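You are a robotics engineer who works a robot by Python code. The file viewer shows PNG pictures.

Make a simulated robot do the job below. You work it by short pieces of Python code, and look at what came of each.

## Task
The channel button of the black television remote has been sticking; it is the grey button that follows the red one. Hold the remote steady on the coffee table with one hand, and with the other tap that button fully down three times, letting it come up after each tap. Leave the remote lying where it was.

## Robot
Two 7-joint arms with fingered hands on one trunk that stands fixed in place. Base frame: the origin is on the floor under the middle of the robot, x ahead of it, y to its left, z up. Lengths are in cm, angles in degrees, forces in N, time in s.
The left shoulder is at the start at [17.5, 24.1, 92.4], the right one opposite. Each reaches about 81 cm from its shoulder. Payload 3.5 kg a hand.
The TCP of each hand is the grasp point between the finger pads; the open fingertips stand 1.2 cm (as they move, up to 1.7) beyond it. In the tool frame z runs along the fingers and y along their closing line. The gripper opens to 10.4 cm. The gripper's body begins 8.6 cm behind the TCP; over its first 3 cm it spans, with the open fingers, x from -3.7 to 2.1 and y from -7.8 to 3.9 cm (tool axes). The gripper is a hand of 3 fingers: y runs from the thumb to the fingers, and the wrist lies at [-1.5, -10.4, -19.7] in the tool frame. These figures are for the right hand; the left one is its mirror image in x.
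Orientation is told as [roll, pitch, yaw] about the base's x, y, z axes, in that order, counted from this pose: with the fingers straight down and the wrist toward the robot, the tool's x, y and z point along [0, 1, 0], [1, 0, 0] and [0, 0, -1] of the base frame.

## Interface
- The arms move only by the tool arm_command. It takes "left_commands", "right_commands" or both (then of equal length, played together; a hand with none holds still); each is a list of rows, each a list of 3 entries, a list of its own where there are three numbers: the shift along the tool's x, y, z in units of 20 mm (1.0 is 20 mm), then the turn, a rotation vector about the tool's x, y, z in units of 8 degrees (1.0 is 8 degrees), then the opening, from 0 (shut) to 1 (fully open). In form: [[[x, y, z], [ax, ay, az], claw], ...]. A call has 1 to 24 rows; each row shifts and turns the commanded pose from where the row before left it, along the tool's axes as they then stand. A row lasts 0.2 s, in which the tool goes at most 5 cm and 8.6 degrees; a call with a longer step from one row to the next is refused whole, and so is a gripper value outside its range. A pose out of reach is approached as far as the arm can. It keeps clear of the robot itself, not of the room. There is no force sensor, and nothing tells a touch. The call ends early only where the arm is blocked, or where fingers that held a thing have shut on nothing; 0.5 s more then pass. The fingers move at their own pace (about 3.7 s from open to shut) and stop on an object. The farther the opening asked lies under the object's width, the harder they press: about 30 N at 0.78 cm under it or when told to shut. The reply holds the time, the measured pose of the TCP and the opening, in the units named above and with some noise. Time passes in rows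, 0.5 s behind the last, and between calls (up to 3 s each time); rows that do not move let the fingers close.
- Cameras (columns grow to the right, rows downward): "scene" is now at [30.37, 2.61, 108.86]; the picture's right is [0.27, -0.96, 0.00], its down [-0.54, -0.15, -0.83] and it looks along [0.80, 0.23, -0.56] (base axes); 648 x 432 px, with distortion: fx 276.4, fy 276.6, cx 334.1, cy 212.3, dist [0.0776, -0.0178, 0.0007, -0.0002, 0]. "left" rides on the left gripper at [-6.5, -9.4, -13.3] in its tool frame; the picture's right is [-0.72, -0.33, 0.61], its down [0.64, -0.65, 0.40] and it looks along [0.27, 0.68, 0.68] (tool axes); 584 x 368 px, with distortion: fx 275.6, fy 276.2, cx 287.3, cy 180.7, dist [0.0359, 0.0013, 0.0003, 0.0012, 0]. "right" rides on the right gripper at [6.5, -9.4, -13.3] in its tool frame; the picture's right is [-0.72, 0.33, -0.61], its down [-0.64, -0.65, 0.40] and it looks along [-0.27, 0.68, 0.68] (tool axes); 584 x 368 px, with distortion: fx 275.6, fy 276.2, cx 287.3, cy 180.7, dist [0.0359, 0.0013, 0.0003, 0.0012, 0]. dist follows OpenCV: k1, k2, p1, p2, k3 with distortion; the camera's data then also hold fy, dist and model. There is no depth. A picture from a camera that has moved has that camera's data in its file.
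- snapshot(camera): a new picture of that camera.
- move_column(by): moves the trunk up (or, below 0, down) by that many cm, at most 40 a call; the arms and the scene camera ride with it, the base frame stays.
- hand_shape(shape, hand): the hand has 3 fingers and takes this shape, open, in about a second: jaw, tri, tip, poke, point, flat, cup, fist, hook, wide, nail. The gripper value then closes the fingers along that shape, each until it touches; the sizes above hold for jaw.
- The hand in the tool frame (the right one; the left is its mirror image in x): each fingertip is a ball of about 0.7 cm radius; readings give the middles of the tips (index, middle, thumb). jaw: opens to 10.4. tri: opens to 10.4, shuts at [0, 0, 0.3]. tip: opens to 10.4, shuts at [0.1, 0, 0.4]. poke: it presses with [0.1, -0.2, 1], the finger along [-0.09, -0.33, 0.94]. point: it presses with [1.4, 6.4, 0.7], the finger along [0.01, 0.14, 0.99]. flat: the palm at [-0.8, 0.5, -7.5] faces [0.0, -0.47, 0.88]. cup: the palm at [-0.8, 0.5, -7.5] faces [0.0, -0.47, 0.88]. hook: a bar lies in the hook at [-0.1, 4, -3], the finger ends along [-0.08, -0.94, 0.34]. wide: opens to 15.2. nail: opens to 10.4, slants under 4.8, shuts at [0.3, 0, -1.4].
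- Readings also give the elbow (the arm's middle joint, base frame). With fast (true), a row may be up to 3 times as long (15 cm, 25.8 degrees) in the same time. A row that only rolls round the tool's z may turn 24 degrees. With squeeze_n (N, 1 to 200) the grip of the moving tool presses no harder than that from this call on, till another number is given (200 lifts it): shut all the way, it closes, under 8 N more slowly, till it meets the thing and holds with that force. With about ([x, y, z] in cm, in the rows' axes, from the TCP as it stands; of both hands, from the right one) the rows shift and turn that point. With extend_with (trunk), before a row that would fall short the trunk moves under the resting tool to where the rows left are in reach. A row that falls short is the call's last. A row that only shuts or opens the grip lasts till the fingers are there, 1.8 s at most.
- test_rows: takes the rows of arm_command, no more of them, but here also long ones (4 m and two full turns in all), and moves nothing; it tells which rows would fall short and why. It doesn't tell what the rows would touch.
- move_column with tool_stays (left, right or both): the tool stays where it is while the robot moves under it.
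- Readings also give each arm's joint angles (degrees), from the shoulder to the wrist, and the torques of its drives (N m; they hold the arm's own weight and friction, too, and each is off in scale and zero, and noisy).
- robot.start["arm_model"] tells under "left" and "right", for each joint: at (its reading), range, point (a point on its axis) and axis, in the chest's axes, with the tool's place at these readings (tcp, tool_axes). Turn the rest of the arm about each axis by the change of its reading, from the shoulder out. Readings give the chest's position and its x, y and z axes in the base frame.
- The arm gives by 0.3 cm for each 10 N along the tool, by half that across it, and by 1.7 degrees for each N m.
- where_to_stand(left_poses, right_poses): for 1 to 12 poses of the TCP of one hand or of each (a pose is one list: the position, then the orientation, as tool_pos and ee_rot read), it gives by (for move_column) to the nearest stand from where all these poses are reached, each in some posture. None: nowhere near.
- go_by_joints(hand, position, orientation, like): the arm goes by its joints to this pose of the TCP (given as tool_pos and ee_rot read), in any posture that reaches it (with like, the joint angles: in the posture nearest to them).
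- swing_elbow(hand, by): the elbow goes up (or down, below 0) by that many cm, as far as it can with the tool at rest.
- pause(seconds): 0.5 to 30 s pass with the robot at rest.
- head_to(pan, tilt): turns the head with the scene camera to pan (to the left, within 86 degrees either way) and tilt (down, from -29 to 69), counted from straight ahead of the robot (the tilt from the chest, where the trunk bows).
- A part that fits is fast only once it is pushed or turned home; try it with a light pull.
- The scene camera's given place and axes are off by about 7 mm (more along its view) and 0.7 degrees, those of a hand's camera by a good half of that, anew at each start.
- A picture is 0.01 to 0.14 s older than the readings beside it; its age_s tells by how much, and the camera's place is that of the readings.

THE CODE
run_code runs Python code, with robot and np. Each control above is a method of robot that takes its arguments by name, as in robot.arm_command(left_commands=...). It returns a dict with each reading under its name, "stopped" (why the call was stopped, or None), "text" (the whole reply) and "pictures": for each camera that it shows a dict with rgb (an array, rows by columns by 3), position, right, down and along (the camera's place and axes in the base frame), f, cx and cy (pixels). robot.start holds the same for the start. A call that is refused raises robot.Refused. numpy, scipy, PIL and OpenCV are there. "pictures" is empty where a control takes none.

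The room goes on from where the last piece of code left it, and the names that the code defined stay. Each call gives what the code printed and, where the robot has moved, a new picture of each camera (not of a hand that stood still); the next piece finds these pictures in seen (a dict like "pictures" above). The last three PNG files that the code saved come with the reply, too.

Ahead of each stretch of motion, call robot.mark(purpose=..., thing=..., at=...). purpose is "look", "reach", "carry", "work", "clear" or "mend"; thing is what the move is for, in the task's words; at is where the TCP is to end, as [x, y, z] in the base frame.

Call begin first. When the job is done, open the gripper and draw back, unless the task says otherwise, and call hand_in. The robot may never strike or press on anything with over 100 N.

Request:
begin()

```text
The code runs in /workdir/runs/start0.
time: 0.0
left_tool_pos: [54.35, 16.01, 64.91]
left_ee_rot: [0.0, 0.0, 0.0]
left_gripper_width: 10.4
left_shape: jaw
left_fingertips: [[-0.58, 5.81, 0.33], [1.12, 5.93, 0.43], [-0.04, -5.82, 0.2]]
left_joint angles: [56.9, 34.1, -42.0, 133.3, 20.8, -103.7, 54.2]
left_joint torques: [8.94, 1.98, 3.57, 2.27, -0.32, 0.32, -0.22]
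left_elbow: [32.71, 39.4, 71.36]
right_tool_pos: [52.64, -21.14, 77.94]
right_ee_rot: [0.0, 0.0, 0.1]
right_gripper_width: 10.37
right_shape: jaw
right_fingertips: [[0.49, 5.78, 0.32], [-1.09, 5.88, 0.39], [-0.04, -5.89, 0.11]]
right_joint angles: [84.9, 50.8, -41.5, 140.2, 56.3, -109.0, 65.9]
right_joint torques: [8.74, 3.0, 3.52, 0.5, -0.51, 0.39, 0.13]
right_elbow: [36.54, -45.85, 83.51]
trunk travel left (down, up): [-2.7, 72.7]
chest position: [15.69, 0.03, 93.22]
chest axes: [[0.8997, 0.0004, -0.4365], [-0.0004, 1.0, 0.0], [0.4365, 0.0002, 0.8997]]
head pan, tilt: [15.8, 34.1]
at 0 s; pictures: scene, right, left
```

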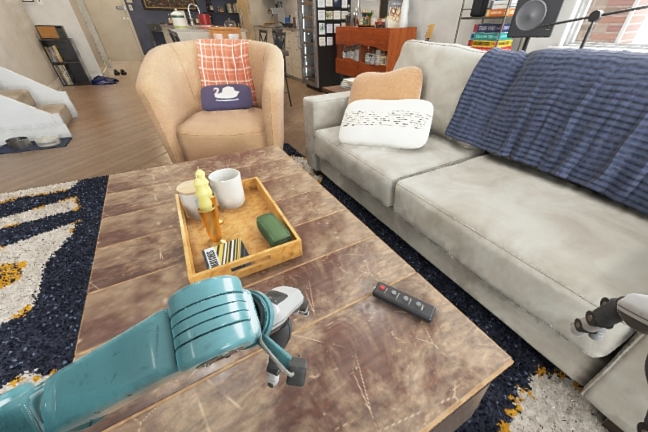

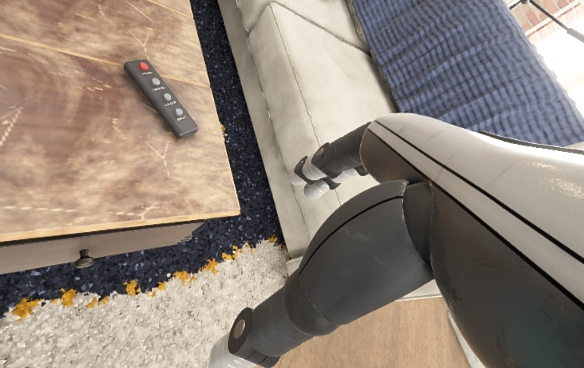

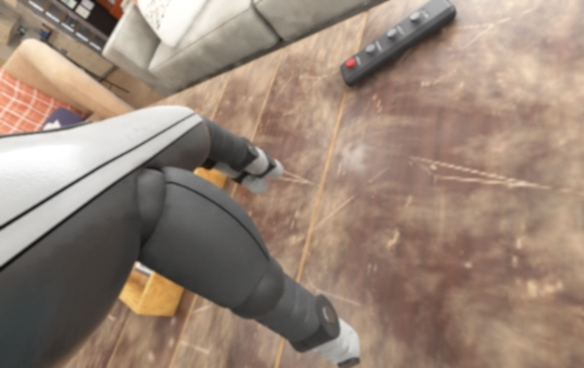

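```python
from PIL import Image
import cv2
S=robot.start
print(S.keys())
for k,p in S['pictures'].items():
    print(k,{a:(b if a!='rgb' else b.shape) for a,b in p.items()})
print(S['arm_model'])
def crop(p,box,s,name):
    im=Image.fromarray(p['rgb']).crop(box); im=im.resize((im.width*s,im.height*s),Image.BICUBIC); im.save(name)
P=S['pictures']
crop(P['scene'],(360,270,450,335),10,'a.png')
crop(P['right'],(110,45,215,150),9,'b.png')
crop(P['left'],(330,0,470,100),7,'c.png')
```

```text
dict_keys(['stopped', 'text', 'time', 'left_tool_pos', 'left_ee_rot', 'left_gripper_width', 'left_shape', 'left_fingertips', 'left_joint angles', 'left_joint torques', 'left_elbow', 'right_tool_pos', 'right_ee_rot', 'right_gripper_width', 'right_shape', 'right_fingertips', 'right_joint angles', 'right_joint torques', 'right_elbow', 'trunk travel left (down, up)', 'chest position', 'chest axes', 'head pan, tilt', 'pictures', 'arm_model'])
scene {'position': array([ 30.37,   2.61, 108.86]), 'right': array([ 0.2727, -0.9621,  0.    ]), 'down': array([-0.5396, -0.1529, -0.8279]), 'along': array([ 0.7965,  0.2257, -0.5609]), 'f': 276.4, 'cx': 334.1, 'cy': 212.3, 'fy': 276.6, 'dist': array([ 0.0776, -0.0178,  0.0007, -0.0002,  0.    ]), 'model': 'radial', 'age_s': 0.132, 'rgb': (432, 648, 3)}
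right {'position': array([ 43.17, -14.63,  91.22]), 'right': array([ 0.3265, -0.7188,  0.6139]), 'down': array([-0.6523, -0.6413, -0.4039]), 'along': array([ 0.684 , -0.2686, -0.6782]), 'f': 275.6, 'cx': 287.3, 'cy': 180.7, 'fy': 276.2, 'dist': array([0.0359, 0.0013, 0.0003, 0.0012, 0.    ]), 'model': 'radial', 'age_s': 0.134, 'rgb': (368, 584, 3)}
left {'position': array([44.97,  9.7 , 78.28]), 'right': array([-0.3247, -0.7192, -0.6142]), 'down': array([-0.6532,  0.6402, -0.4043]), 'along': array([ 0.6841,  0.2699, -0.6777]), 'f': 275.6, 'cx': 287.3, 'cy': 180.7, 'fy': 276.2, 'dist': array([0.0359, 0.0013, 0.0003, 0.0012, 0.    ]), 'model': 'radial', 'age_s': 0.103, 'rgb': (368, 584, 3)}
{'left': {'at': [56.95, 34.1, -42.03, 133.26, 20.8, -103.71, 54.21], 'range': [[-66.0, 170.0], [-23.0, 147.0], [-147.0, 147.0], [2.0, 144.0], [-164.0, 164.0], [-115.0, 115.0], [-172.0, 172.0]], 'point': [[2.0, 17.35, 0.0], [2.0, 24.05, 0.0], [8.28, 29.12, -4.09], [25.0, 39.37, -12.42], [28.3, 32.43, -7.07], [29.22, 17.51, 4.55], [34.11, 17.51, 2.04]], 'axis': [[0.0, -1.0, 0.0], [0.5454, 0.0, 0.8382], [-0.6941, -0.5606, 0.4517], [-0.0161, -0.6151, -0.7883], [-0.0484, 0.7879, -0.6139], [-0.3697, -0.5851, -0.7218], [-0.89, -0.0001, 0.456]], 'slides': [False, False, False, False, False, False, False], 'tcp': [47.22, 16.0, -8.64], 'tool_axes': [[-0.0003, 1.0, -0.0002], [0.8998, 0.0004, 0.4364], [0.4364, -0.0001, -0.8998]]}, 'right': {'at': [84.87, 50.81, -41.47, 140.19, 56.26, -108.97, 65.86], 'range': [[-66.0, 170.0], [-23.0, 147.0], [-147.0, 147.0], [2.0, 144.0], [-164.0, 164.0], [-115.0, 115.0], [-172.0, 172.0]], 'point': [[2.0, -17.35, 0.0], [2.0, -24.05, 0.0], [7.69, -31.06, -0.51], [22.64, -46.23, 0.31], [24.07, -39.04, 6.13], [21.92, -22.69, 15.44], [26.82, -22.69, 12.94]], 'axis': [[0.0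, -1.0, 0.0], [-0.0894, 0.0, -0.996], [0.6294, -0.7751, -0.0565], [-0.5192, -0.4735, 0.7115], [-0.1132, 0.8633, 0.4918], [0.4161, -0.4083, 0.8125], [0.8901, -0.0001, -0.4558]], 'slides': [False, False, False, False, False, False, False], 'tcp': [39.93, -21.19, 2.25], 'tool_axes': [[-0.0003, 1.0, -0.0007], [0.8997, 0.0005, 0.4365], [0.4365, -0.0005, -0.8997]]}}
at 0 s; pictures: a.png, b.png, c.png
```

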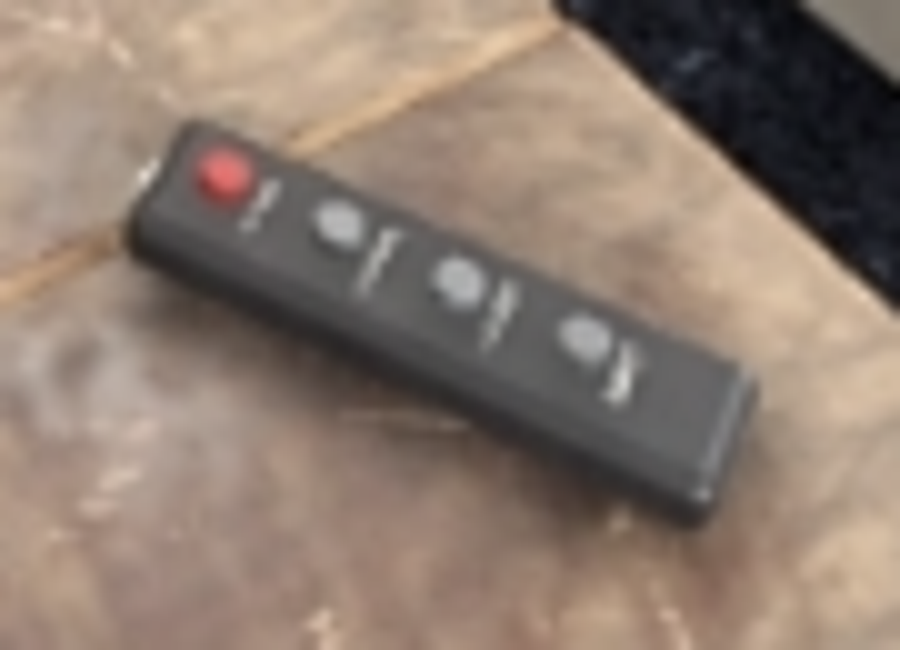

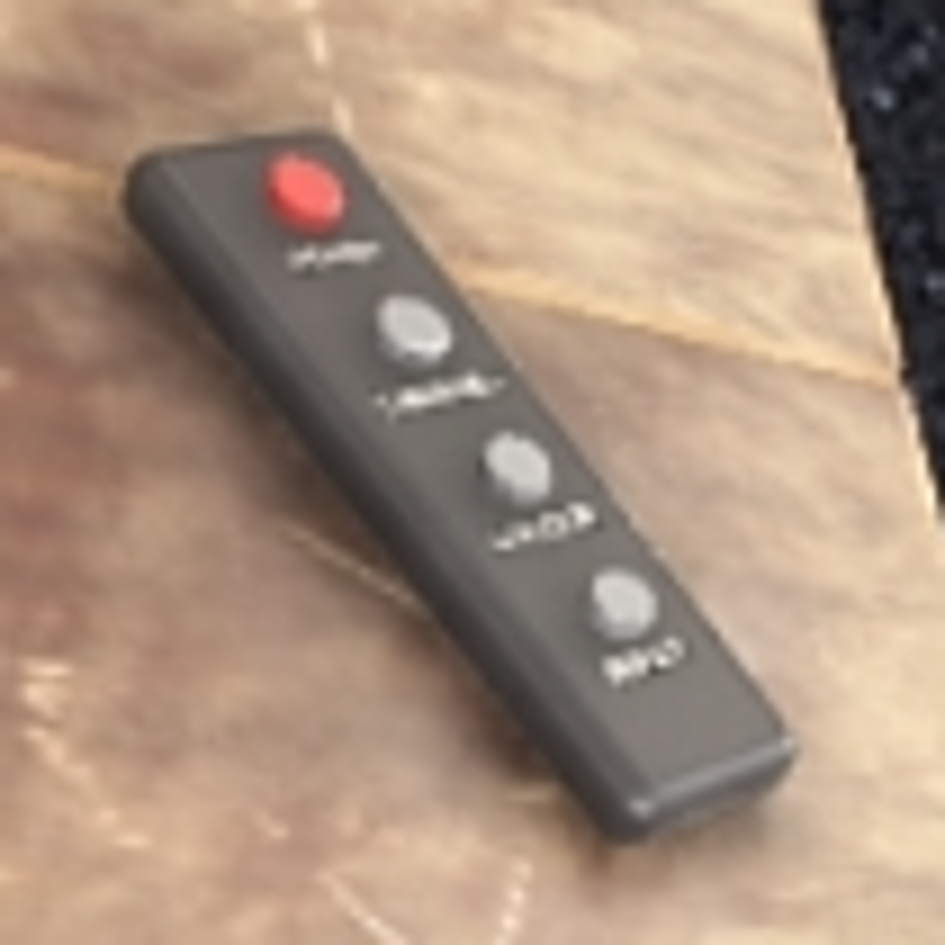

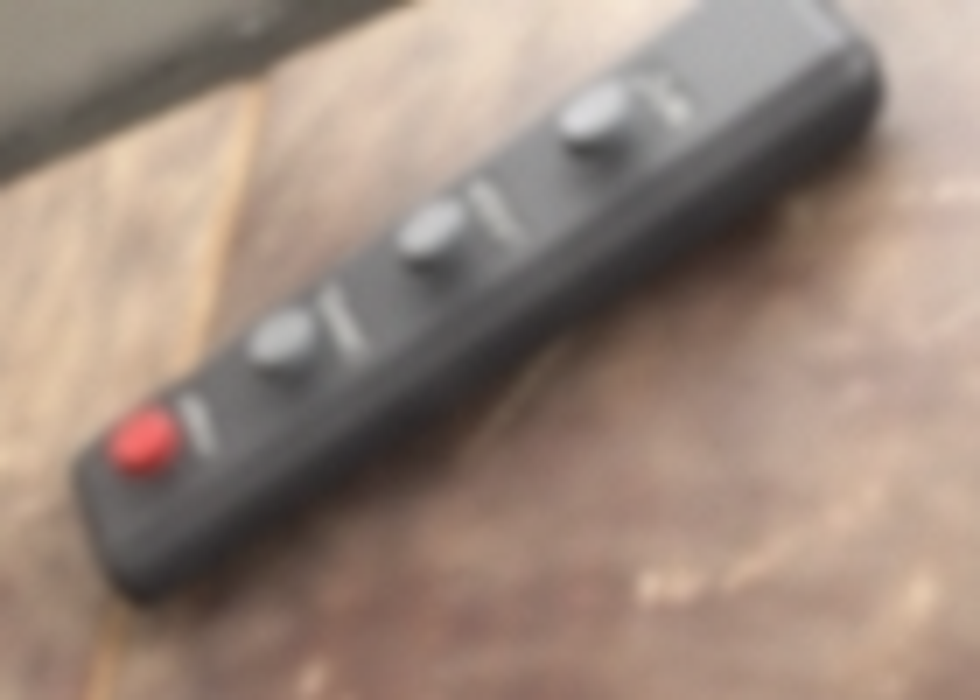

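```python
np.set_printoptions(precision=2,suppress=True)
def K(p): return np.array([[p['f'],0,p['cx']],[0,p['fy'],p['cy']],[0,0,1.]])
def Rc(p): return np.array([p['right'],p['down'],p['along']],float)
def ray(p,uv):
    n=cv2.undistortPoints(np.array([[uv]],float),K(p),np.array(p['dist'],float))[0,0]
    d=Rc(p).T@np.array([n[0],n[1],1]); return np.array(p['position'],float),d/np.linalg.norm(d)
def proj(p,X):
    X=np.atleast_2d(X).astype(float)
    c=(X-p['position'])@Rc(p).T
    return cv2.projectPoints(c,np.zeros(3),np.zeros(3),K(p),np.array(p['dist'],float))[0][:,0]
def tri(rs):
    A=np.zeros((3,3));b=np.zeros(3)
    for o,d in rs:
        M=np.eye(3)-np.outer(d,d);A+=M;b+=M@o
    X=np.linalg.solve(A,b)
    return X,[np.linalg.norm(np.cross(X-o,d)) for o,d in rs]
def onz(p,uv,z):
    o,d=ray(p,uv);return o+d*(z-o[2])/d[2]
def un(box,s,pts): return [(box[0]+x/s-.5,box[1]+y/s-.5) for x,y in pts]
obs={'scene':un((360,270),10,[(224,175),(340,223),(459,279),(586,337)]),
'right':un((110,45),9,[(307,190),(416,326),(520,466),(625,602)]),
'left':un((330,0),7,[(143,438),(282,338),(432,229),(595,113)])}
for i in range(4):
    print(i,tri([ray(P[k],obs[k][i]) for k in obs]))
    for pr in (('scene','right'),('scene','left'),('left','right')):
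        print('   ',pr,tri([ray(P[k],obs[k][i]) for k in pr]))
print('corner',tri([ray(P['scene'],(513,361)),ray(P['right'],(239.5,213))]))
e={'scene':un((360,270),10,[(565,25)])[0],'right':un((110,45),9,[(895,385)])[0],'left':un((330,0),7,[(258,75)])[0]}
print('seam edge',tri([ray(P[k],e[k]) for k in e]))
e={'scene':un((360,270),10,[(322,625)])[0],'left':un((330,0),7,[(915,590)])[0]}
print('fleck',tri([ray(P[k],e[k]) for k in e]))
Image.fromarray(P['scene']['rgb']).resize((1296,864),Image.BICUBIC).save('a.png')
Image.fromarray(P['right']['rgb']).resize((1168,736),Image.BICUBIC).save('b.png')
Image.fromarray(P['left']['rgb']).resize((1168,736),Image.BICUBIC).save('c.png')
```

```text
0 (array([81.22,  3.32, 51.67]), [np.float64(0.7368048420429745), np.float64(0.5811696613288663), np.float64(0.46685228293160397)])
    ('scene', 'right') (array([83.75,  4.14, 48.71]), [np.float64(0.24116710242605371), np.float64(0.241167102426045)])
    ('scene', 'left') (array([79.26,  3.69, 53.75]), [np.float64(0.384046855095447), np.float64(0.3840468550954416)])
    ('left', 'right') (array([80.79,  2.9 , 51.95]), [np.float64(0.34664086779804876), np.float64(0.34664086779804437)])
1 (array([80.38,  0.29, 51.72]), [np.float64(0.7402496626694489), np.float64(0.5791257602358092), np.float64(0.4246419996823941)])
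    ('scene', 'right') (array([82.96,  0.93, 48.69]), [np.float64(0.2778937166807221), np.float64(0.2778937166807225)])
    ('scene', 'left') (array([78.64,  0.77, 53.62]), [np.float64(0.3798666248172184), np.float64(0.37986662481723005)])
    ('left', 'right') (array([79.99, -0.1 , 51.93]), [np.float64(0.3215947465225677), np.float64(0.32159474652257)])
2 (array([79.42, -2.74, 51.75]), [np.float64(0.7575027962931664), np.float64(0.6406761459321192), np.float64(0.41856194971432825)])
    ('scene', 'right') (array([82.24, -2.26, 48.37]), [np.float64(0.3052182573232034), np.float64(0.3052182573231932)])
    ('scene', 'left') (array([77.69, -2.08, 53.71]), [np.float64(0.3343278419702616), np.float64(0.33432784197026866)])
    ('left', 'right') (array([79.11, -3.11, 51.89]), [np.float64(0.3695414117931884), np.float64(0.36954141179318784)])
3 (array([78.59, -5.79, 51.69]), [np.float64(0.7314200166593546), np.float64(0.6518279325313736), np.float64(0.3870171649376695)])
    ('scene', 'right') (array([81.46, -5.54, 48.17]), [np.float64(0.3178975659749339), np.float64(0.317897565974903)])
    ('scene', 'left') (array([77.04, -5.02, 53.52]), [np.float64(0.28581811494401743), np.float64(0.28581811494400994)])
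    ('left', 'right') (array([78.35, -6.14, 51.77]), [np.float64(0.38027919109083325), np.float64(0.3802791910908371)])
corner (array([ 75.51, -27.24,  43.27]), [np.float64(0.47306190375033214), np.float64(0.4730619037503096)])
seam edge (array([91.53, -5.26, 49.31]), [np.float64(0.7145466818943397), np.float64(0.7567766308625417), np.float64(0.4725118447845944)])
fleck (array([64.14,  0.21, 56.31]), [np.float64(1.7456295961187116), np.float64(1.7456295961187291)])
at 0 s; pictures: a.png, b.png, c.png
```

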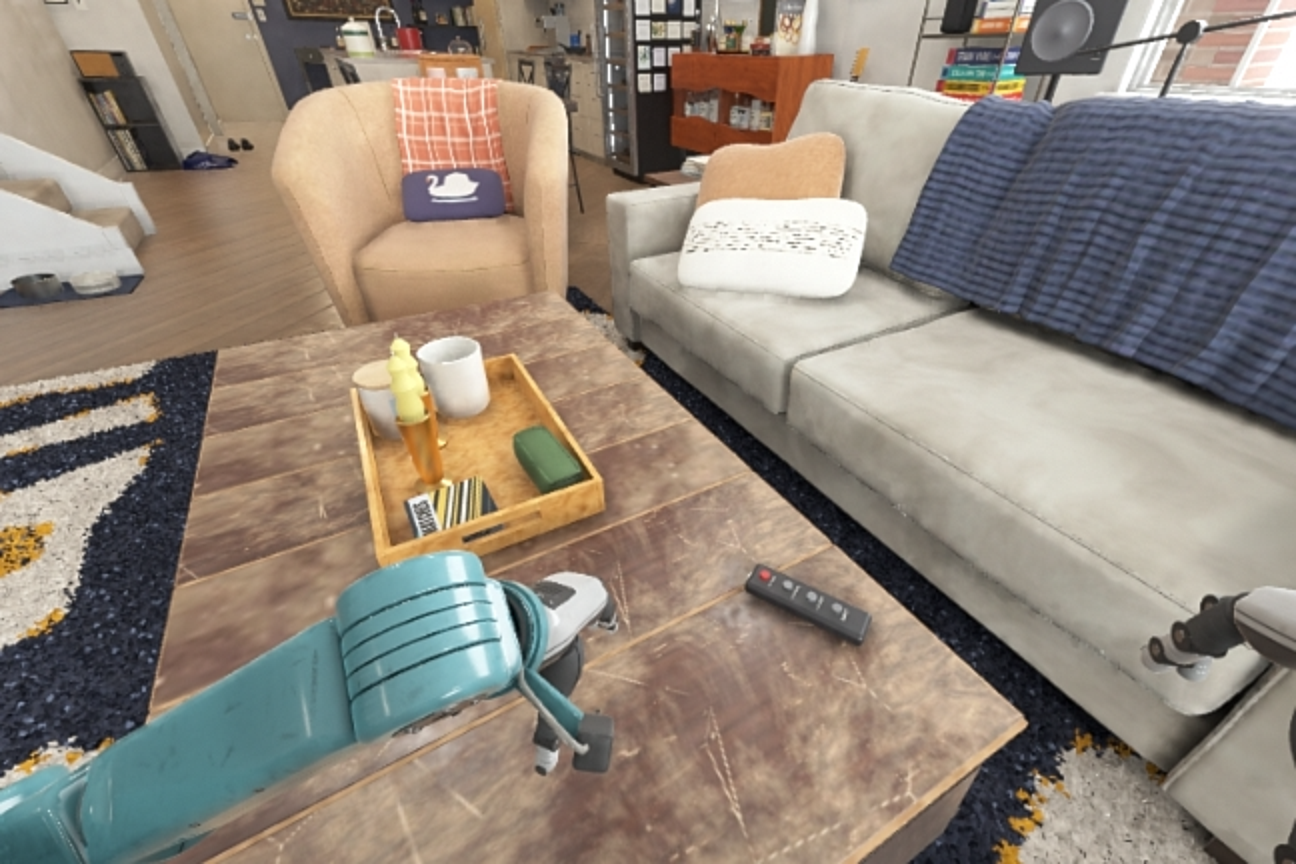

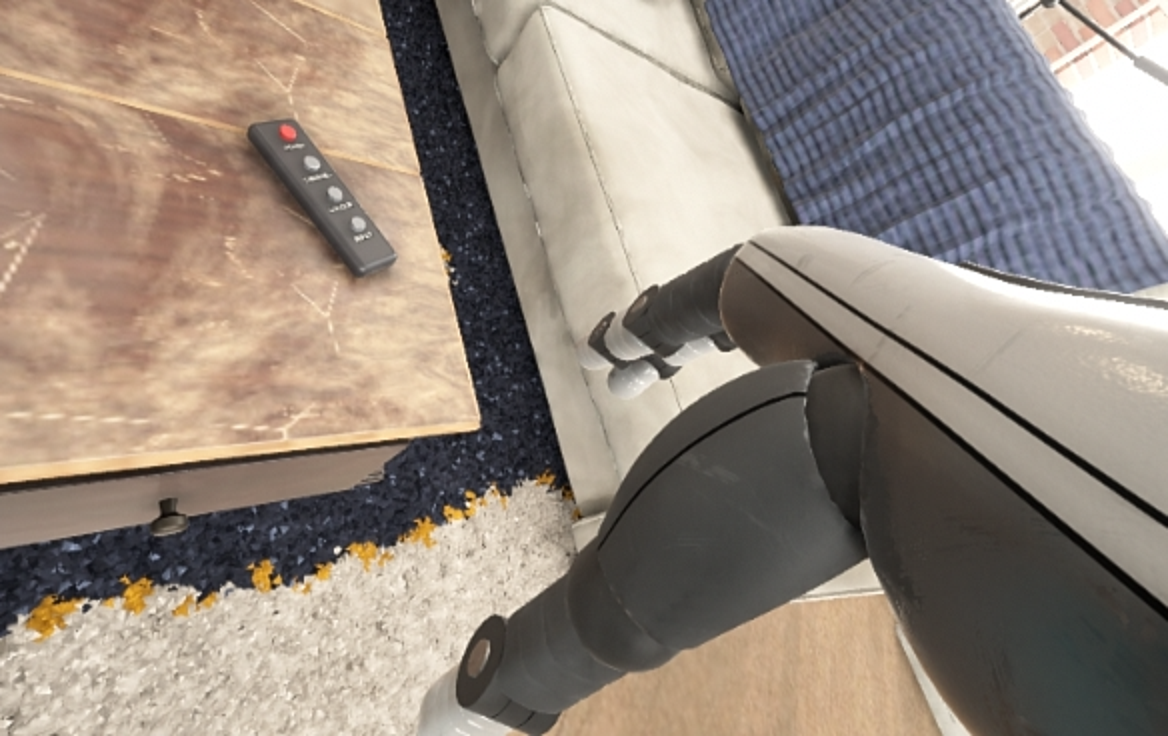

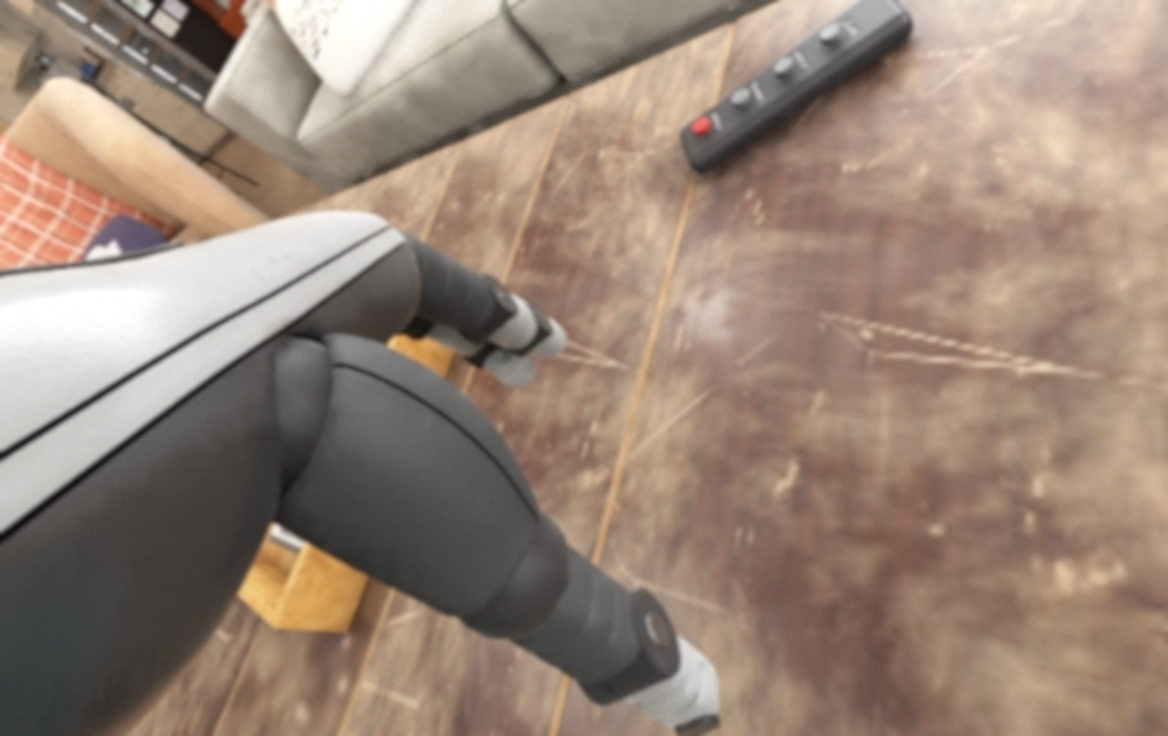

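```python
from scipy.spatial.transform import Rotation as Rot, Slerp
R0=np.array([[0,1,0],[1,0,0],[0,0,-1.]]).T
def Rof(e): return Rot.from_euler('xyz',e,degrees=True).as_matrix()@R0
def eof(R): return Rot.from_matrix(R@R0.T).as_euler('xyz',degrees=True)
def ortho(p,z,xr,yr,res):
    xs=np.arange(xr[1],xr[0],-res);ys=np.arange(yr[1],yr[0],-res)
    X,Y=np.meshgrid(xs,ys,indexing='ij')
    uv=proj(p,np.c_[X.ravel(),Y.ravel(),np.full(X.size,z)]).reshape(*X.shape,2).astype(np.float32)
    return cv2.remap(p['rgb'],uv[...,0],uv[...,1],cv2.INTER_CUBIC)
ims=[ortho(P[k],49.5,(50,100),(-25,25),0.08) for k in ('left','right','scene')]
Image.fromarray(np.hstack(ims)).save('a.png')
for le in ([0,0,-60],[0,-10,-60],[0,-15,-55],[-5,-19,-50]):
    print(le,robot.where_to_stand(left_poses=[[80,0,52.3]+le])['text'])
for re in ([0,0,-15],[15,0,-15],[15,-5,-15],[20,0,-15]):
    print(re,robot.where_to_stand(right_poses=[[77.5,-9,51]+re])['text'])
```

```text
[0, 0, -60] by: None
[0, -10, -60] by: None
[0, -15, -55] by: None
[-5, -19, -50] by: None
[0, 0, -15] by: None
[15, 0, -15] by: 0.0
[15, -5, -15] by: 0.0
[20, 0, -15] by: 0.0
at 0 s; pictures: scene, a.png
```

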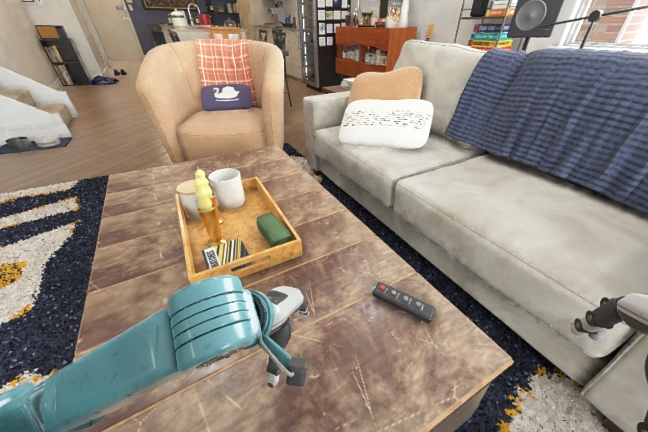

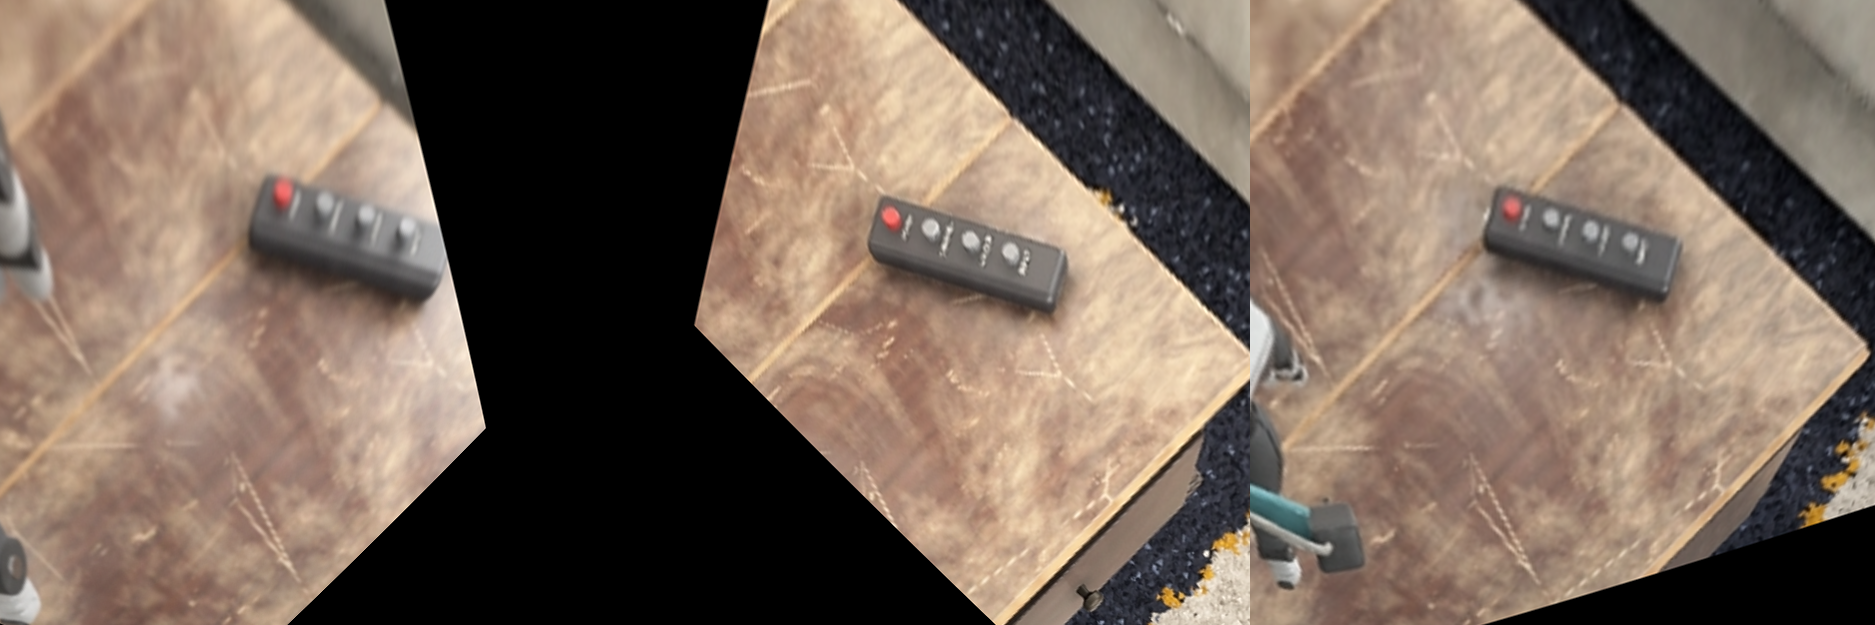

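```python
TIP_POINT=np.array([-1.4,6.4,0.7]);TIP_POKE=np.array([-0.1,-0.2,1.0])
WL=np.array([1.5,-10.4,-19.7]);WR=np.array([-1.5,-10.4,-19.7])
SL=np.array([17.5,24.1,92.4]);SR=np.array([17.5,-24.1,92.4])
B=np.array([80.3,0,50.8])
for nm,tip,es in (('point',TIP_POINT,([0,0,-20],[0,0,-30],[0,0,-40],[0,0,-50],[0,5,-30],[0,8,-30],[0,8,-40],[-8,4,-30])),('poke',TIP_POKE,([0,-19,-20],[0,-19,-35],[0,-10,-30]))):
    for e in es:
        R=Rof(e);p=B-R@tip
        print(nm,e,p,round(np.linalg.norm(p+R@WL-SL),1),robot.where_to_stand(left_poses=[list(map(float,p))+e])['text'],'cam',p+R@[-6.5,-9.4,-13.3])
G=np.array([78,-7.5,50.3])
for e in ([10,0,-15],[15,0,-15],[20,0,-15],[25,0,-15],[10,-5,-15],[15,-5,-15],[20,-5,-15],[15,-8,-15]):
    R=Rof(e);print(e,round(np.linalg.norm(G+R@WR-SR),1),robot.where_to_stand(right_poses=[list(map(float,G))+e])['text'],'cam',G+R@[6.5,-9.4,-13.3])
```

```text
point [0, 0, -20] [74.76  3.5  51.5 ] 54.8 by: 0.0 cam [63.71  0.61 64.8 ]
point [0, 0, -30] [75.46  4.41 51.5 ] 55.6 by: None cam [64.07  3.48 64.8 ]
point [0, 0, -40] [76.3   5.19 51.5 ] 57.1 by: None cam [64.92  6.25 64.8 ]
point [0, 0, -50] [77.26  5.8  51.5 ] 59.0 by: None cam [66.24  8.83 64.8 ]
point [0, 5, -30] [75.53  4.37 52.06] 56.8 by: None cam [65.18  2.84 66.12]
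point [0, 8, -30] [75.6   4.33 52.38] 57.6 by: None cam [65.89  2.43 66.86]
point [0, 8, -40] [76.42  5.08 52.38] 58.8 by: None cam [66.53  4.9  66.86]
point [-8, 4, -30] [75.54  4.46 51.74] 57.4 by: None cam [65.98  4.69 66.44]
poke [0, -19, -20] [80.21  0.14 51.81] 56.8 by: None cam [65.56 -1.45 61.33]
poke [0, -19, -35] [80.25  0.16 51.81] 57.9 by: None cam [65.69  2.42 61.33]
poke [0, -10, -30] [80.37  0.07 51.82] 58.8 by: None cam [67.1   0.23 63.29]
[10, 0, -15] 56.2 by: None cam [69.98 -1.11 64.53]
[15, 0, -15] 55.6 by: None cam [69.65 -2.33 64.83]
[20, 0, -15] 55.2 by: 0.0 cam [69.32 -3.56 65.02]
[25, 0, -15] 54.9 by: 0.0 cam [68.99 -4.81 65.1 ]
[10, -5, -15] 55.4 by: 0.0 cam [68.82 -0.8  63.65]
[15, -5, -15] 54.8 by: 0.0 cam [68.47 -2.01 63.95]
[20, -5, -15] 54.5 by: 0.0 cam [68.12 -3.24 64.15]
[15, -8, -15] 54.4 by: 0.0 cam [67.79 -1.83 63.38]
at 0 s; pictures: scene
```

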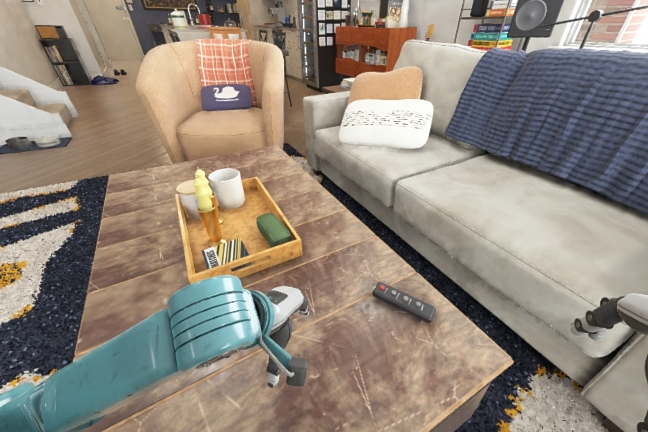

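```python
def row(p0,Ra,p1,Rb,g):
    return [(Ra.T@(np.array(p1)-p0)/2).tolist(),(Rot.from_matrix(Ra.T@Rb).as_rotvec(degrees=True)/8).tolist(),float(g)]
cur={h:(np.array(S[h+'_tool_pos'],float),Rof(S[h+'_ee_rot'])) for h in ('left','right')}
for e in ([0,0,-30],[0,0,-40],[0,-5,-30],[0,-8,-35],[0,-10,-30],[0,-15,-40],[-5,-10,-25]):
    R=Rof(e);p=B-R@TIP_POINT
    print(e,round(np.linalg.norm(p+R@WL-SL),1),p+R@[-6.5,-9.4,-13.3],robot.test_rows(left_commands=[row(*cur['left'],p,R,1)])['text'])
for e in ([0,0,-15],[10,0,-15],[15,0,-15],[15,-5,-15]):
    R=Rof(e)
    print(e,round(np.linalg.norm(G+R@WR-SR),1),robot.test_rows(right_commands=[row(*cur['right'],G,R,1)])['text'])
```

```text
[0, 0, -30] 55.6 [64.07  3.48 64.8 ] every row is in reach
left fingertips at the last pose, as now bent (base frame): [[80.3, 1.0, 51.2], [81.2, 2.4, 51.1], [70.4, 7.4, 51.3]]
[0, 0, -40] 57.1 [64.92  6.25 64.8 ] every row is in reach
left fingertips at the last pose, as now bent (base frame): [[80.4, 1.0, 51.2], [81.6, 2.2, 51.1], [71.9, 9.0, 51.3]]
[0, -5, -30] 54.7 [63.06  4.06 63.37] every row is in reach
left fingertips at the last pose, as now bent (base frame): [[80.2, 1.0, 51.1], [81.2, 2.4, 51.0], [70.4, 7.4, 50.2]]
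[0, -8, -35] 55.0 [62.96  5.91 62.46] every row is in reach
left fingertips at the last pose, as now bent (base frame): [[80.3, 1.0, 51.1], [81.4, 2.4, 51.0], [71.1, 8.2, 49.6]]
[0, -10, -30] 54.1 [62.17  4.58 61.84] every row is in reach
left fingertips at the last pose, as now bent (base frame): [[80.2, 1.0, 51.1], [81.2, 2.4, 51.0], [70.5, 7.3, 49.1]]
[0, -15, -40] 55.5 [62.55  8.23 60.23] every row is in reach
left fingertips at the last pose, as now bent (base frame): [[80.4, 1.1, 51.0], [81.6, 2.3, 50.9], [72.1, 8.8, 48.1]]
[-5, -10, -25] 54.0 [62.3   4.13 62.23] every row is in reach
left fingertips at the last pose, as now bent (base frame): [[80.1, 1.0, 51.0], [81.0, 2.5, 50.8], [69.9, 6.5, 49.0]]
[0, 0, -15] 57.7 every row is in reach
right fingertips at the last pose, as now bent (base frame): [[83.8, -8.5, 49.9], [83.4, -10.2, 49.8], [72.3, -6.1, 50.0]]
[10, 0, -15] 56.2 every row is in reach
right fingertips at the last pose, as now bent (base frame): [[83.8, -8.5, 50.0], [83.4, -10.1, 49.7], [72.3, -6.0, 50.0]]
[15, 0, -15] 55.6 every row is in reach
right fingertips at the last pose, as now bent (base frame): [[83.8, -8.5, 50.1], [83.4, -10.0, 49.6], [72.3, -6.0, 50.0]]
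[15, -5, -15] 54.8 every row is in reach
right fingertips at the last pose, as now bent (base frame): [[83.8, -8.5, 50.6], [83.5, -10.1, 50.1], [72.4, -6.0, 49.5]]
at 0 s; pictures: scene
```

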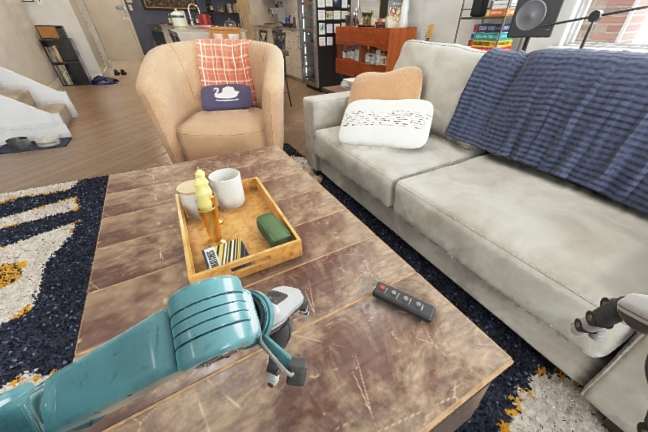

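```python
from scipy.optimize import least_squares
def corr(p,c):
    q=dict(p);R=Rc(p);U,_,Vt=np.linalg.svd(R);R=U@Vt
    q['position']=np.array(p['position'],float)+R.T@c[:3]
    R2=Rot.from_rotvec(c[3:6],degrees=True).as_matrix()@R
    q['right'],q['down'],q['along']=R2;return q
def rays(p,uv):
    n=cv2.undistortPoints(np.array(uv,float).reshape(-1,1,2),K(p),np.array(p['dist'],float))[:,0]
    return np.c_[n,np.ones(len(n))]@Rc(p)
def onzs(p,uv,z):
    d=rays(p,uv);o=p['position'];return o+d*((z-o[2])/d[:,2])[:,None]
def pmask(p,inc,exc):
    m=np.zeros(p['rgb'].shape[:2],np.uint8);cv2.fillPoly(m,[np.int32(inc)],255)
    for e in exc: cv2.fillPoly(m,[np.int32(e)],0)
    return m
def hp(im,s1=1.5,s2=10):
    g=cv2.cvtColor(im,cv2.COLOR_RGB2GRAY).astype(np.float32)
    return cv2.GaussianBlur(g,(0,0),s1)-cv2.GaussianBlur(g,(0,0),s2)
def match(pa,ma,pb,mb,z,xr=(45,115),yr=(-28,35),res=0.1,h=20,s=20,step=20,th=0.7):
    A=hp(ortho(pa,z,xr,yr,res));Bb=hp(ortho(pb,z,xr,yr,res))
    MA=ortho(dict(pa,rgb=ma),z,xr,yr,res)>200;MB=ortho(dict(pb,rgb=mb),z,xr,yr,res)>200
    out=[]
    for i in range(h+s,A.shape[0]-h-s-1,step):
        for j in range(h+s,A.shape[1]-h-s-1,step):
            if not MA[i-h:i+h+1,j-h:j+h+1].all() or not MB[i,j]: continue
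            r=cv2.matchTemplate(Bb[i-h-s:i+h+s+1,j-h-s:j+h+s+1],A[i-h:i+h+1,j-h:j+h+1],cv2.TM_CCOEFF_NORMED)
            _,mx,_,(x,y)=cv2.minMaxLoc(r)
            if mx<th or min(x,y)==0 or max(x,y)==2*s: continue
            i2,j2=i+y-s,j+x-s
            if not MB[i2-h:i2+h+1,j2-h:j2+h+1].all(): continue
            w=r[y-1:y+2,x-1:x+2].astype(float)
            g=np.array([w[2,1]-w[0,1],w[1,2]-w[1,0]])/2;c=(w[2,2]+w[0,0]-w[0,2]-w[2,0])/4
            H=np.array([[w[2,1]+w[0,1]-2*w[1,1],c],[c,w[1,2]+w[1,0]-2*w[1,1]]])
            ev=np.linalg.eigvalsh(-H)
            if ev[0]<0.12*ev[1]: continue
            d=-np.linalg.solve(H,g)
            out.append([xr[1]-i*res,yr[1]-j*res,z,xr[1]-(i2+d[0])*res,yr[1]-(j2+d[1])*res,z])
    if not out: return None
    out=np.array(out);return proj(pa,out[:,:3]),proj(pb,out[:,3:])
V={'s0':dict(cam='scene',p=P['scene'],m=pmask(P['scene'],[(310,185),(505,361),(420,428),(315,428),(315,280),(255,285),(310,258)],[[(368,295),(378,275),(442,305),(434,328)]])),
'r0':dict(cam='right',p=P['right'],m=pmask(P['right'],[(2,2),(186,2),(235,208),(2,230)],[[(117,58),(150,54),(204,130),(178,145)]])),
'l0':dict(cam='left',p=P['left'],m=pmask(P['left'],[(185,95),(395,3),(581,3),(581,365),(370,365),(340,290),(300,260),(245,205),(292,170)],[[(335,65),(425,-5),(465,-5),(462,25),(348,95)]]))}
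PTS={('b',i):{'s0':obs['scene'][i],'r0':obs['right'][i],'l0':obs['left'][i]} for i in range(4)}
M={}
for a,b in (('s0','r0'),('s0','l0'),('r0','l0')):
    M[a,b]=match(V[a]['p'],V[a]['m'],V[b]['p'],V[b]['m'],49.5);print(a,b,len(M[a,b][0]))
CI={'scene':0,'left':1,'right':2}
def BA(extra=None,x0=None):
    vn=list(V);pn=list(PTS)
    def unpack(x):
        C=x[:18].reshape(3,6);zt=x[18];E=x[19:19+6*len(vn)].reshape(-1,6);X=x[19+6*len(vn):].reshape(-1,3)
        return C,zt,E,X,{n:corr(V[n]['p'],C[CI[V[n]['cam']]]+E[i]) for i,n in enumerate(vn)}
    sg=np.array([[.45,.45,.8,.45,.45,.45],[.25,.25,.45,.25,.25,.25],[.25,.25,.45,.25,.25,.25]])
    def f(x):
        C,zt,E,X,Q=unpack(x);r=[(C/sg).ravel(),(E/[.04,.04,.04,.08,.08,.08]).ravel()]
        for (a,b),m in M.items():
            if m is None: continue
            W=(onzs(Q[a],m[0],zt)+onzs(Q[b],m[1],zt))/2
            e=np.c_[proj(Q[a],W)-m[0],proj(Q[b],W)-m[1]]/0.4
            n=np.linalg.norm(e,axis=1,keepdims=True)+1e-9
            r.append((e/n*np.sqrt(4*np.log1p(n**2/4))).ravel())
        for i,n in enumerate(pn):
            for v,uv in PTS[n].items(): r.append((proj(Q[v],X[i])[0]-uv)/0.5)
        if extra: r.append(extra(C,zt,X,Q))
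        return np.concatenate(r)
    X0=[tri([ray(V[v]['p'],uv) for v,uv in PTS[n].items()])[0] for n in pn]
    s=least_squares(f,np.r_[np.zeros(18),49.5,np.zeros(6*len(vn)),np.ravel(X0)])
    sd=np.sqrt(np.diag(np.linalg.inv(s.jac.T@s.jac)))
    C,zt,E,X,Q=unpack(s.x);print('cost',s.cost,len(s.fun),'zt',zt,sd[18]);print(C);print(E)
    for n,x,d in zip(pn,X,sd[19+6*len(vn):].reshape(-1,3)): print(n,x,d)
    return C,zt,dict(zip(pn,X)),Q
C,zt,X,Q=BA()
ims=[ortho(Q[k],X['b',1][2]-0.35,(70,92),(-14,9),0.04) for k in Q]
Image.fromarray(np.hstack(ims)).save('a.png')
```

```text
s0 r0 123
s0 l0 200
r0 l0 106
cost 47.35279417385925 1776 zt 49.144425426646 0.6105967552717562
[[ 0.7   0.21 -0.16  0.19 -0.23 -0.28]
 [ 0.05  0.29 -0.13  0.12 -0.24 -0.1 ]
 [ 0.11 -0.26  0.05 -0.03  0.06  0.01]]
[[ 0.01  0.   -0.    0.01 -0.01 -0.01]
 [ 0.   -0.01  0.   -0.    0.01  0.  ]
 [ 0.    0.01 -0.    0.01 -0.02 -0.01]]
('b', 0) [80.93  2.99 51.69] [0.66 0.23 0.59]
('b', 1) [80.09 -0.03 51.71] [0.65 0.22 0.59]
('b', 2) [79.18 -3.06 51.71] [0.64 0.22 0.59]
('b', 3) [78.38 -6.1  51.61] [0.62 0.22 0.59]
at 0 s; pictures: a.png
```

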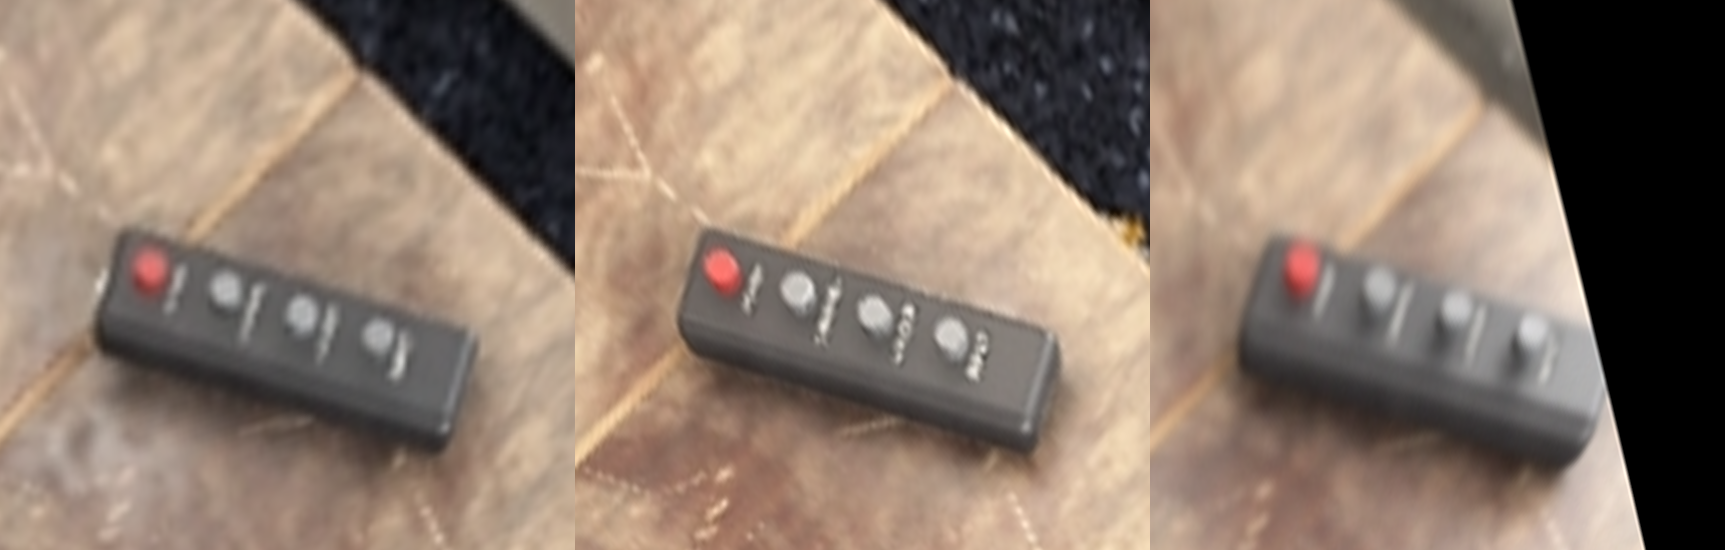

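```python
grip={'left':1.0,'right':1.0}
def path(h,p1,R1,g1,n,ease=True,via=None):
    p0,Ra=cur[h];g0=grip[h];sl=Slerp([0,1],Rot.from_matrix([Ra,R1]));rows=[];pp,Rp=p0,Ra;p1=np.array(p1,float)
    for k in range(1,n+1):
        t=k/n;s=t*t*(3-2*t) if ease else t
        p=p0+(p1-p0)*s if via is None else (1-s)**2*p0+2*s*(1-s)*np.array(via)+s*s*p1
        R=sl(s).as_matrix();rows.append(row(pp,Rp,p,R,g0+(g1-g0)*t));pp,Rp=p,R
    cur[h]=(pp,Rp);grip[h]=g1;return rows
robot.mark(purpose='reach',thing='channel button of the black television remote',at=[75.5,4.6,56.9])
r=robot.hand_shape(shape='point',hand='left');print(r['text'])
RL=Rof([0,0,-33]);RR=Rof([15,-1,-15.7])
Bt=X['b',1].copy();G=np.array([77.9,-7.75,50.65])
pl=Bt+[0,0,4.5]-RL@TIP_POINT;pr=G-RR[:,2]*5.0
robot.mark(purpose='reach',thing='black television remote (right hand) and its channel button (left index)',at=pr.tolist())
r1=robot.arm_command(left_commands=path('left',pl,RL,1,16),right_commands=path('right',pr,RR,0.68,16))
print(r1['text']);print(pl,pr)
```

```text
time: 1.6
left_tool_pos: [54.35, 15.98, 64.91]
left_ee_rot: [0.0, 0.0, 0.0]
left_gripper_width: 0.0
left_shape: point
left_fingertips: [[-1.46, 6.39, -0.05], [0.9, -0.68, -5.51], [-1.95, 3.37, -2.81]]
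left_joint angles: [56.9, 34.1, -42.0, 133.3, 20.8, -103.7, 54.2]
left_joint torques: [8.99, 2.35, 3.59, 2.31, -0.32, 0.31, -0.2]
left_elbow: [32.71, 39.4, 71.36]
right_tool_pos: [52.63, -21.16, 77.94]
right_ee_rot: [0.0, 0.0, 0.1]
right_gripper_width: 10.37
right_shape: jaw
right_fingertips: [[0.49, 5.78, 0.32], [-1.09, 5.88, 0.39], [-0.04, -5.89, 0.11]]
right_joint angles: [84.9, 50.8, -41.5, 140.2, 56.3, -109.0, 65.8]
right_joint torques: [8.59, 3.48, 3.43, 0.46, -0.49, 0.4, 0.12]
right_elbow: [36.54, -45.85, 83.51]
trunk travel left (down, up): [-2.7, 72.7]
chest position: [15.69, 0.02, 93.22]
chest axes: [[0.8997, 0.0, -0.4365], [0.0, 1.0, 0.0], [0.4365, 0.0, 0.8997]]
head pan, tilt: [15.8, 34.1]
time: 5.3
left_tool_pos: [75.72, 4.55, 56.86]
left_ee_rot: [-0.2, -0.1, -32.9]
left_gripper_width: 0.0
left_shape: point
left_fingertips: [[-1.39, 6.32, -0.13], [0.91, -0.71, -5.7], [-1.83, 2.96, -2.6]]
left_joint angles: [80.9, 6.5, -48.9, 55.1, 41.2, -57.2, 0.7]
left_joint torques: [14.94, -0.56, 3.01, 3.4, 0.08, 0.53, -0.15]
left_elbow: [43.33, 25.23, 76.9]
right_tool_pos: [77.57, -8.97, 55.41]
right_ee_rot: [14.9, -1.1, -15.7]
right_gripper_width: 6.63
right_shape: jaw
right_fingertips: [[0.57, 3.98, 0.44], [-1.05, 4.01, 0.39], [-0.01, -3.78, 0.41]]
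right_joint angles: [79.3, 12.8, -58.7, 62.2, 22.0, -58.5, 67.6]
right_joint torques: [13.63, 0.27, 2.89, 4.15, -0.44, 0.61, 0.16]
right_elbow: [42.26, -28.26, 75.59]
left joints allow a turn about the tool's z of: [30.0, -60.0]
right joints allow a turn about the tool's z of: [50.0, -40.0]
trunk travel left (down, up): [-2.7, 72.7]
chest position: [15.69, 0.02, 93.24]
chest axes: [[0.8998, 0.0, -0.4363], [0.0, 1.0, 0.0], [0.4363, 0.0, 0.8998]]
head pan, tilt: [15.8, 34.1]
[75.48  4.63 56.91] [77.47 -8.97 55.48]
at 5 s; pictures: scene, right, left
```

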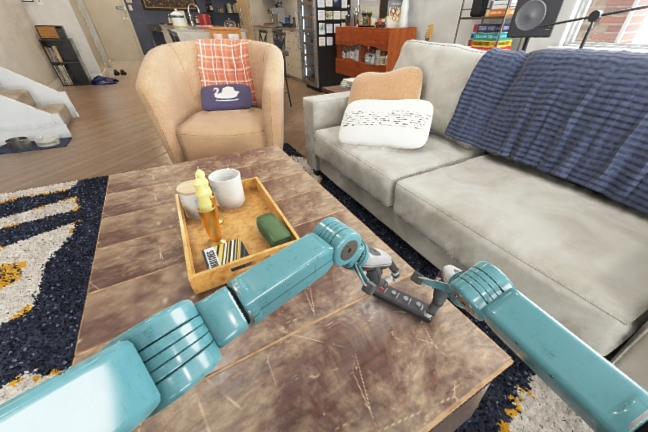

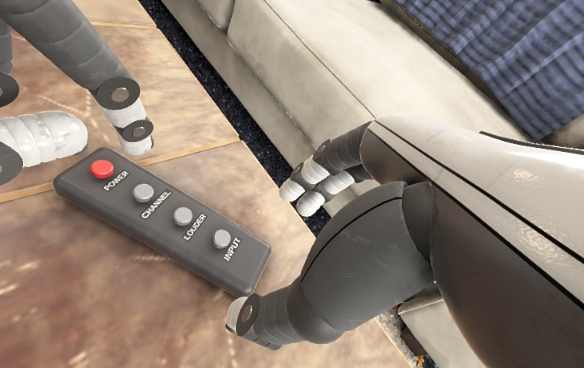

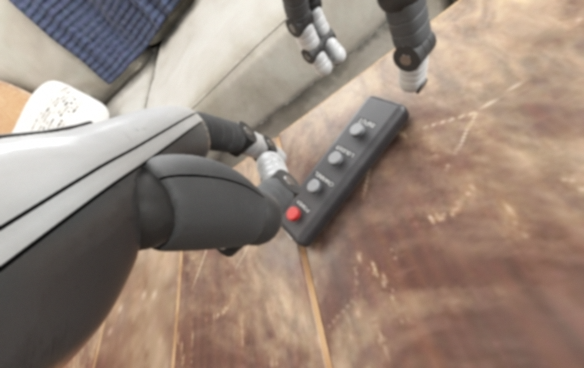

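```python
def avg(cam,n=4):
    rs=[robot.snapshot(camera=cam) for _ in range(n)];ps=[r['pictures'][cam] for r in rs]
    q=dict(ps[-1])
    for k in ('position','right','down','along'): q[k]=np.mean([p[k] for p in ps],0)
    q['rgb']=np.mean([p['rgb'] for p in ps],0).round().astype(np.uint8)
    print(cam,np.std([p['position'] for p in ps],0),q['position'],rs[-1].get('time'))
    return q,rs
P1={}
for c in ('left','right'): P1[c],rs=avg(c,2)
print(rs[-1]['text'])
crop(P1['right'],(40,90,290,310),5,'a.png')
crop(P1['left'],(240,30,440,260),5,'b.png')
for c in ('left','right'):
    print(c,proj(corr(P1[c],C[CI[c]]),np.array([X['b',i] for i in range(4)])))
```

```text
left [0. 0. 0.] [64.21  4.21 70.17] None
right [0. 0. 0.] [68.79 -3.58 69.71] None
taken
left [[293.65 211.02]
 [314.21 182.88]
 [335.87 154.47]
 [357.47 125.85]]
right [[100.98 168.93]
 [143.52 192.54]
 [183.94 216.31]
 [223.21 238.68]]
at 5 s; pictures: a.png, b.png
```

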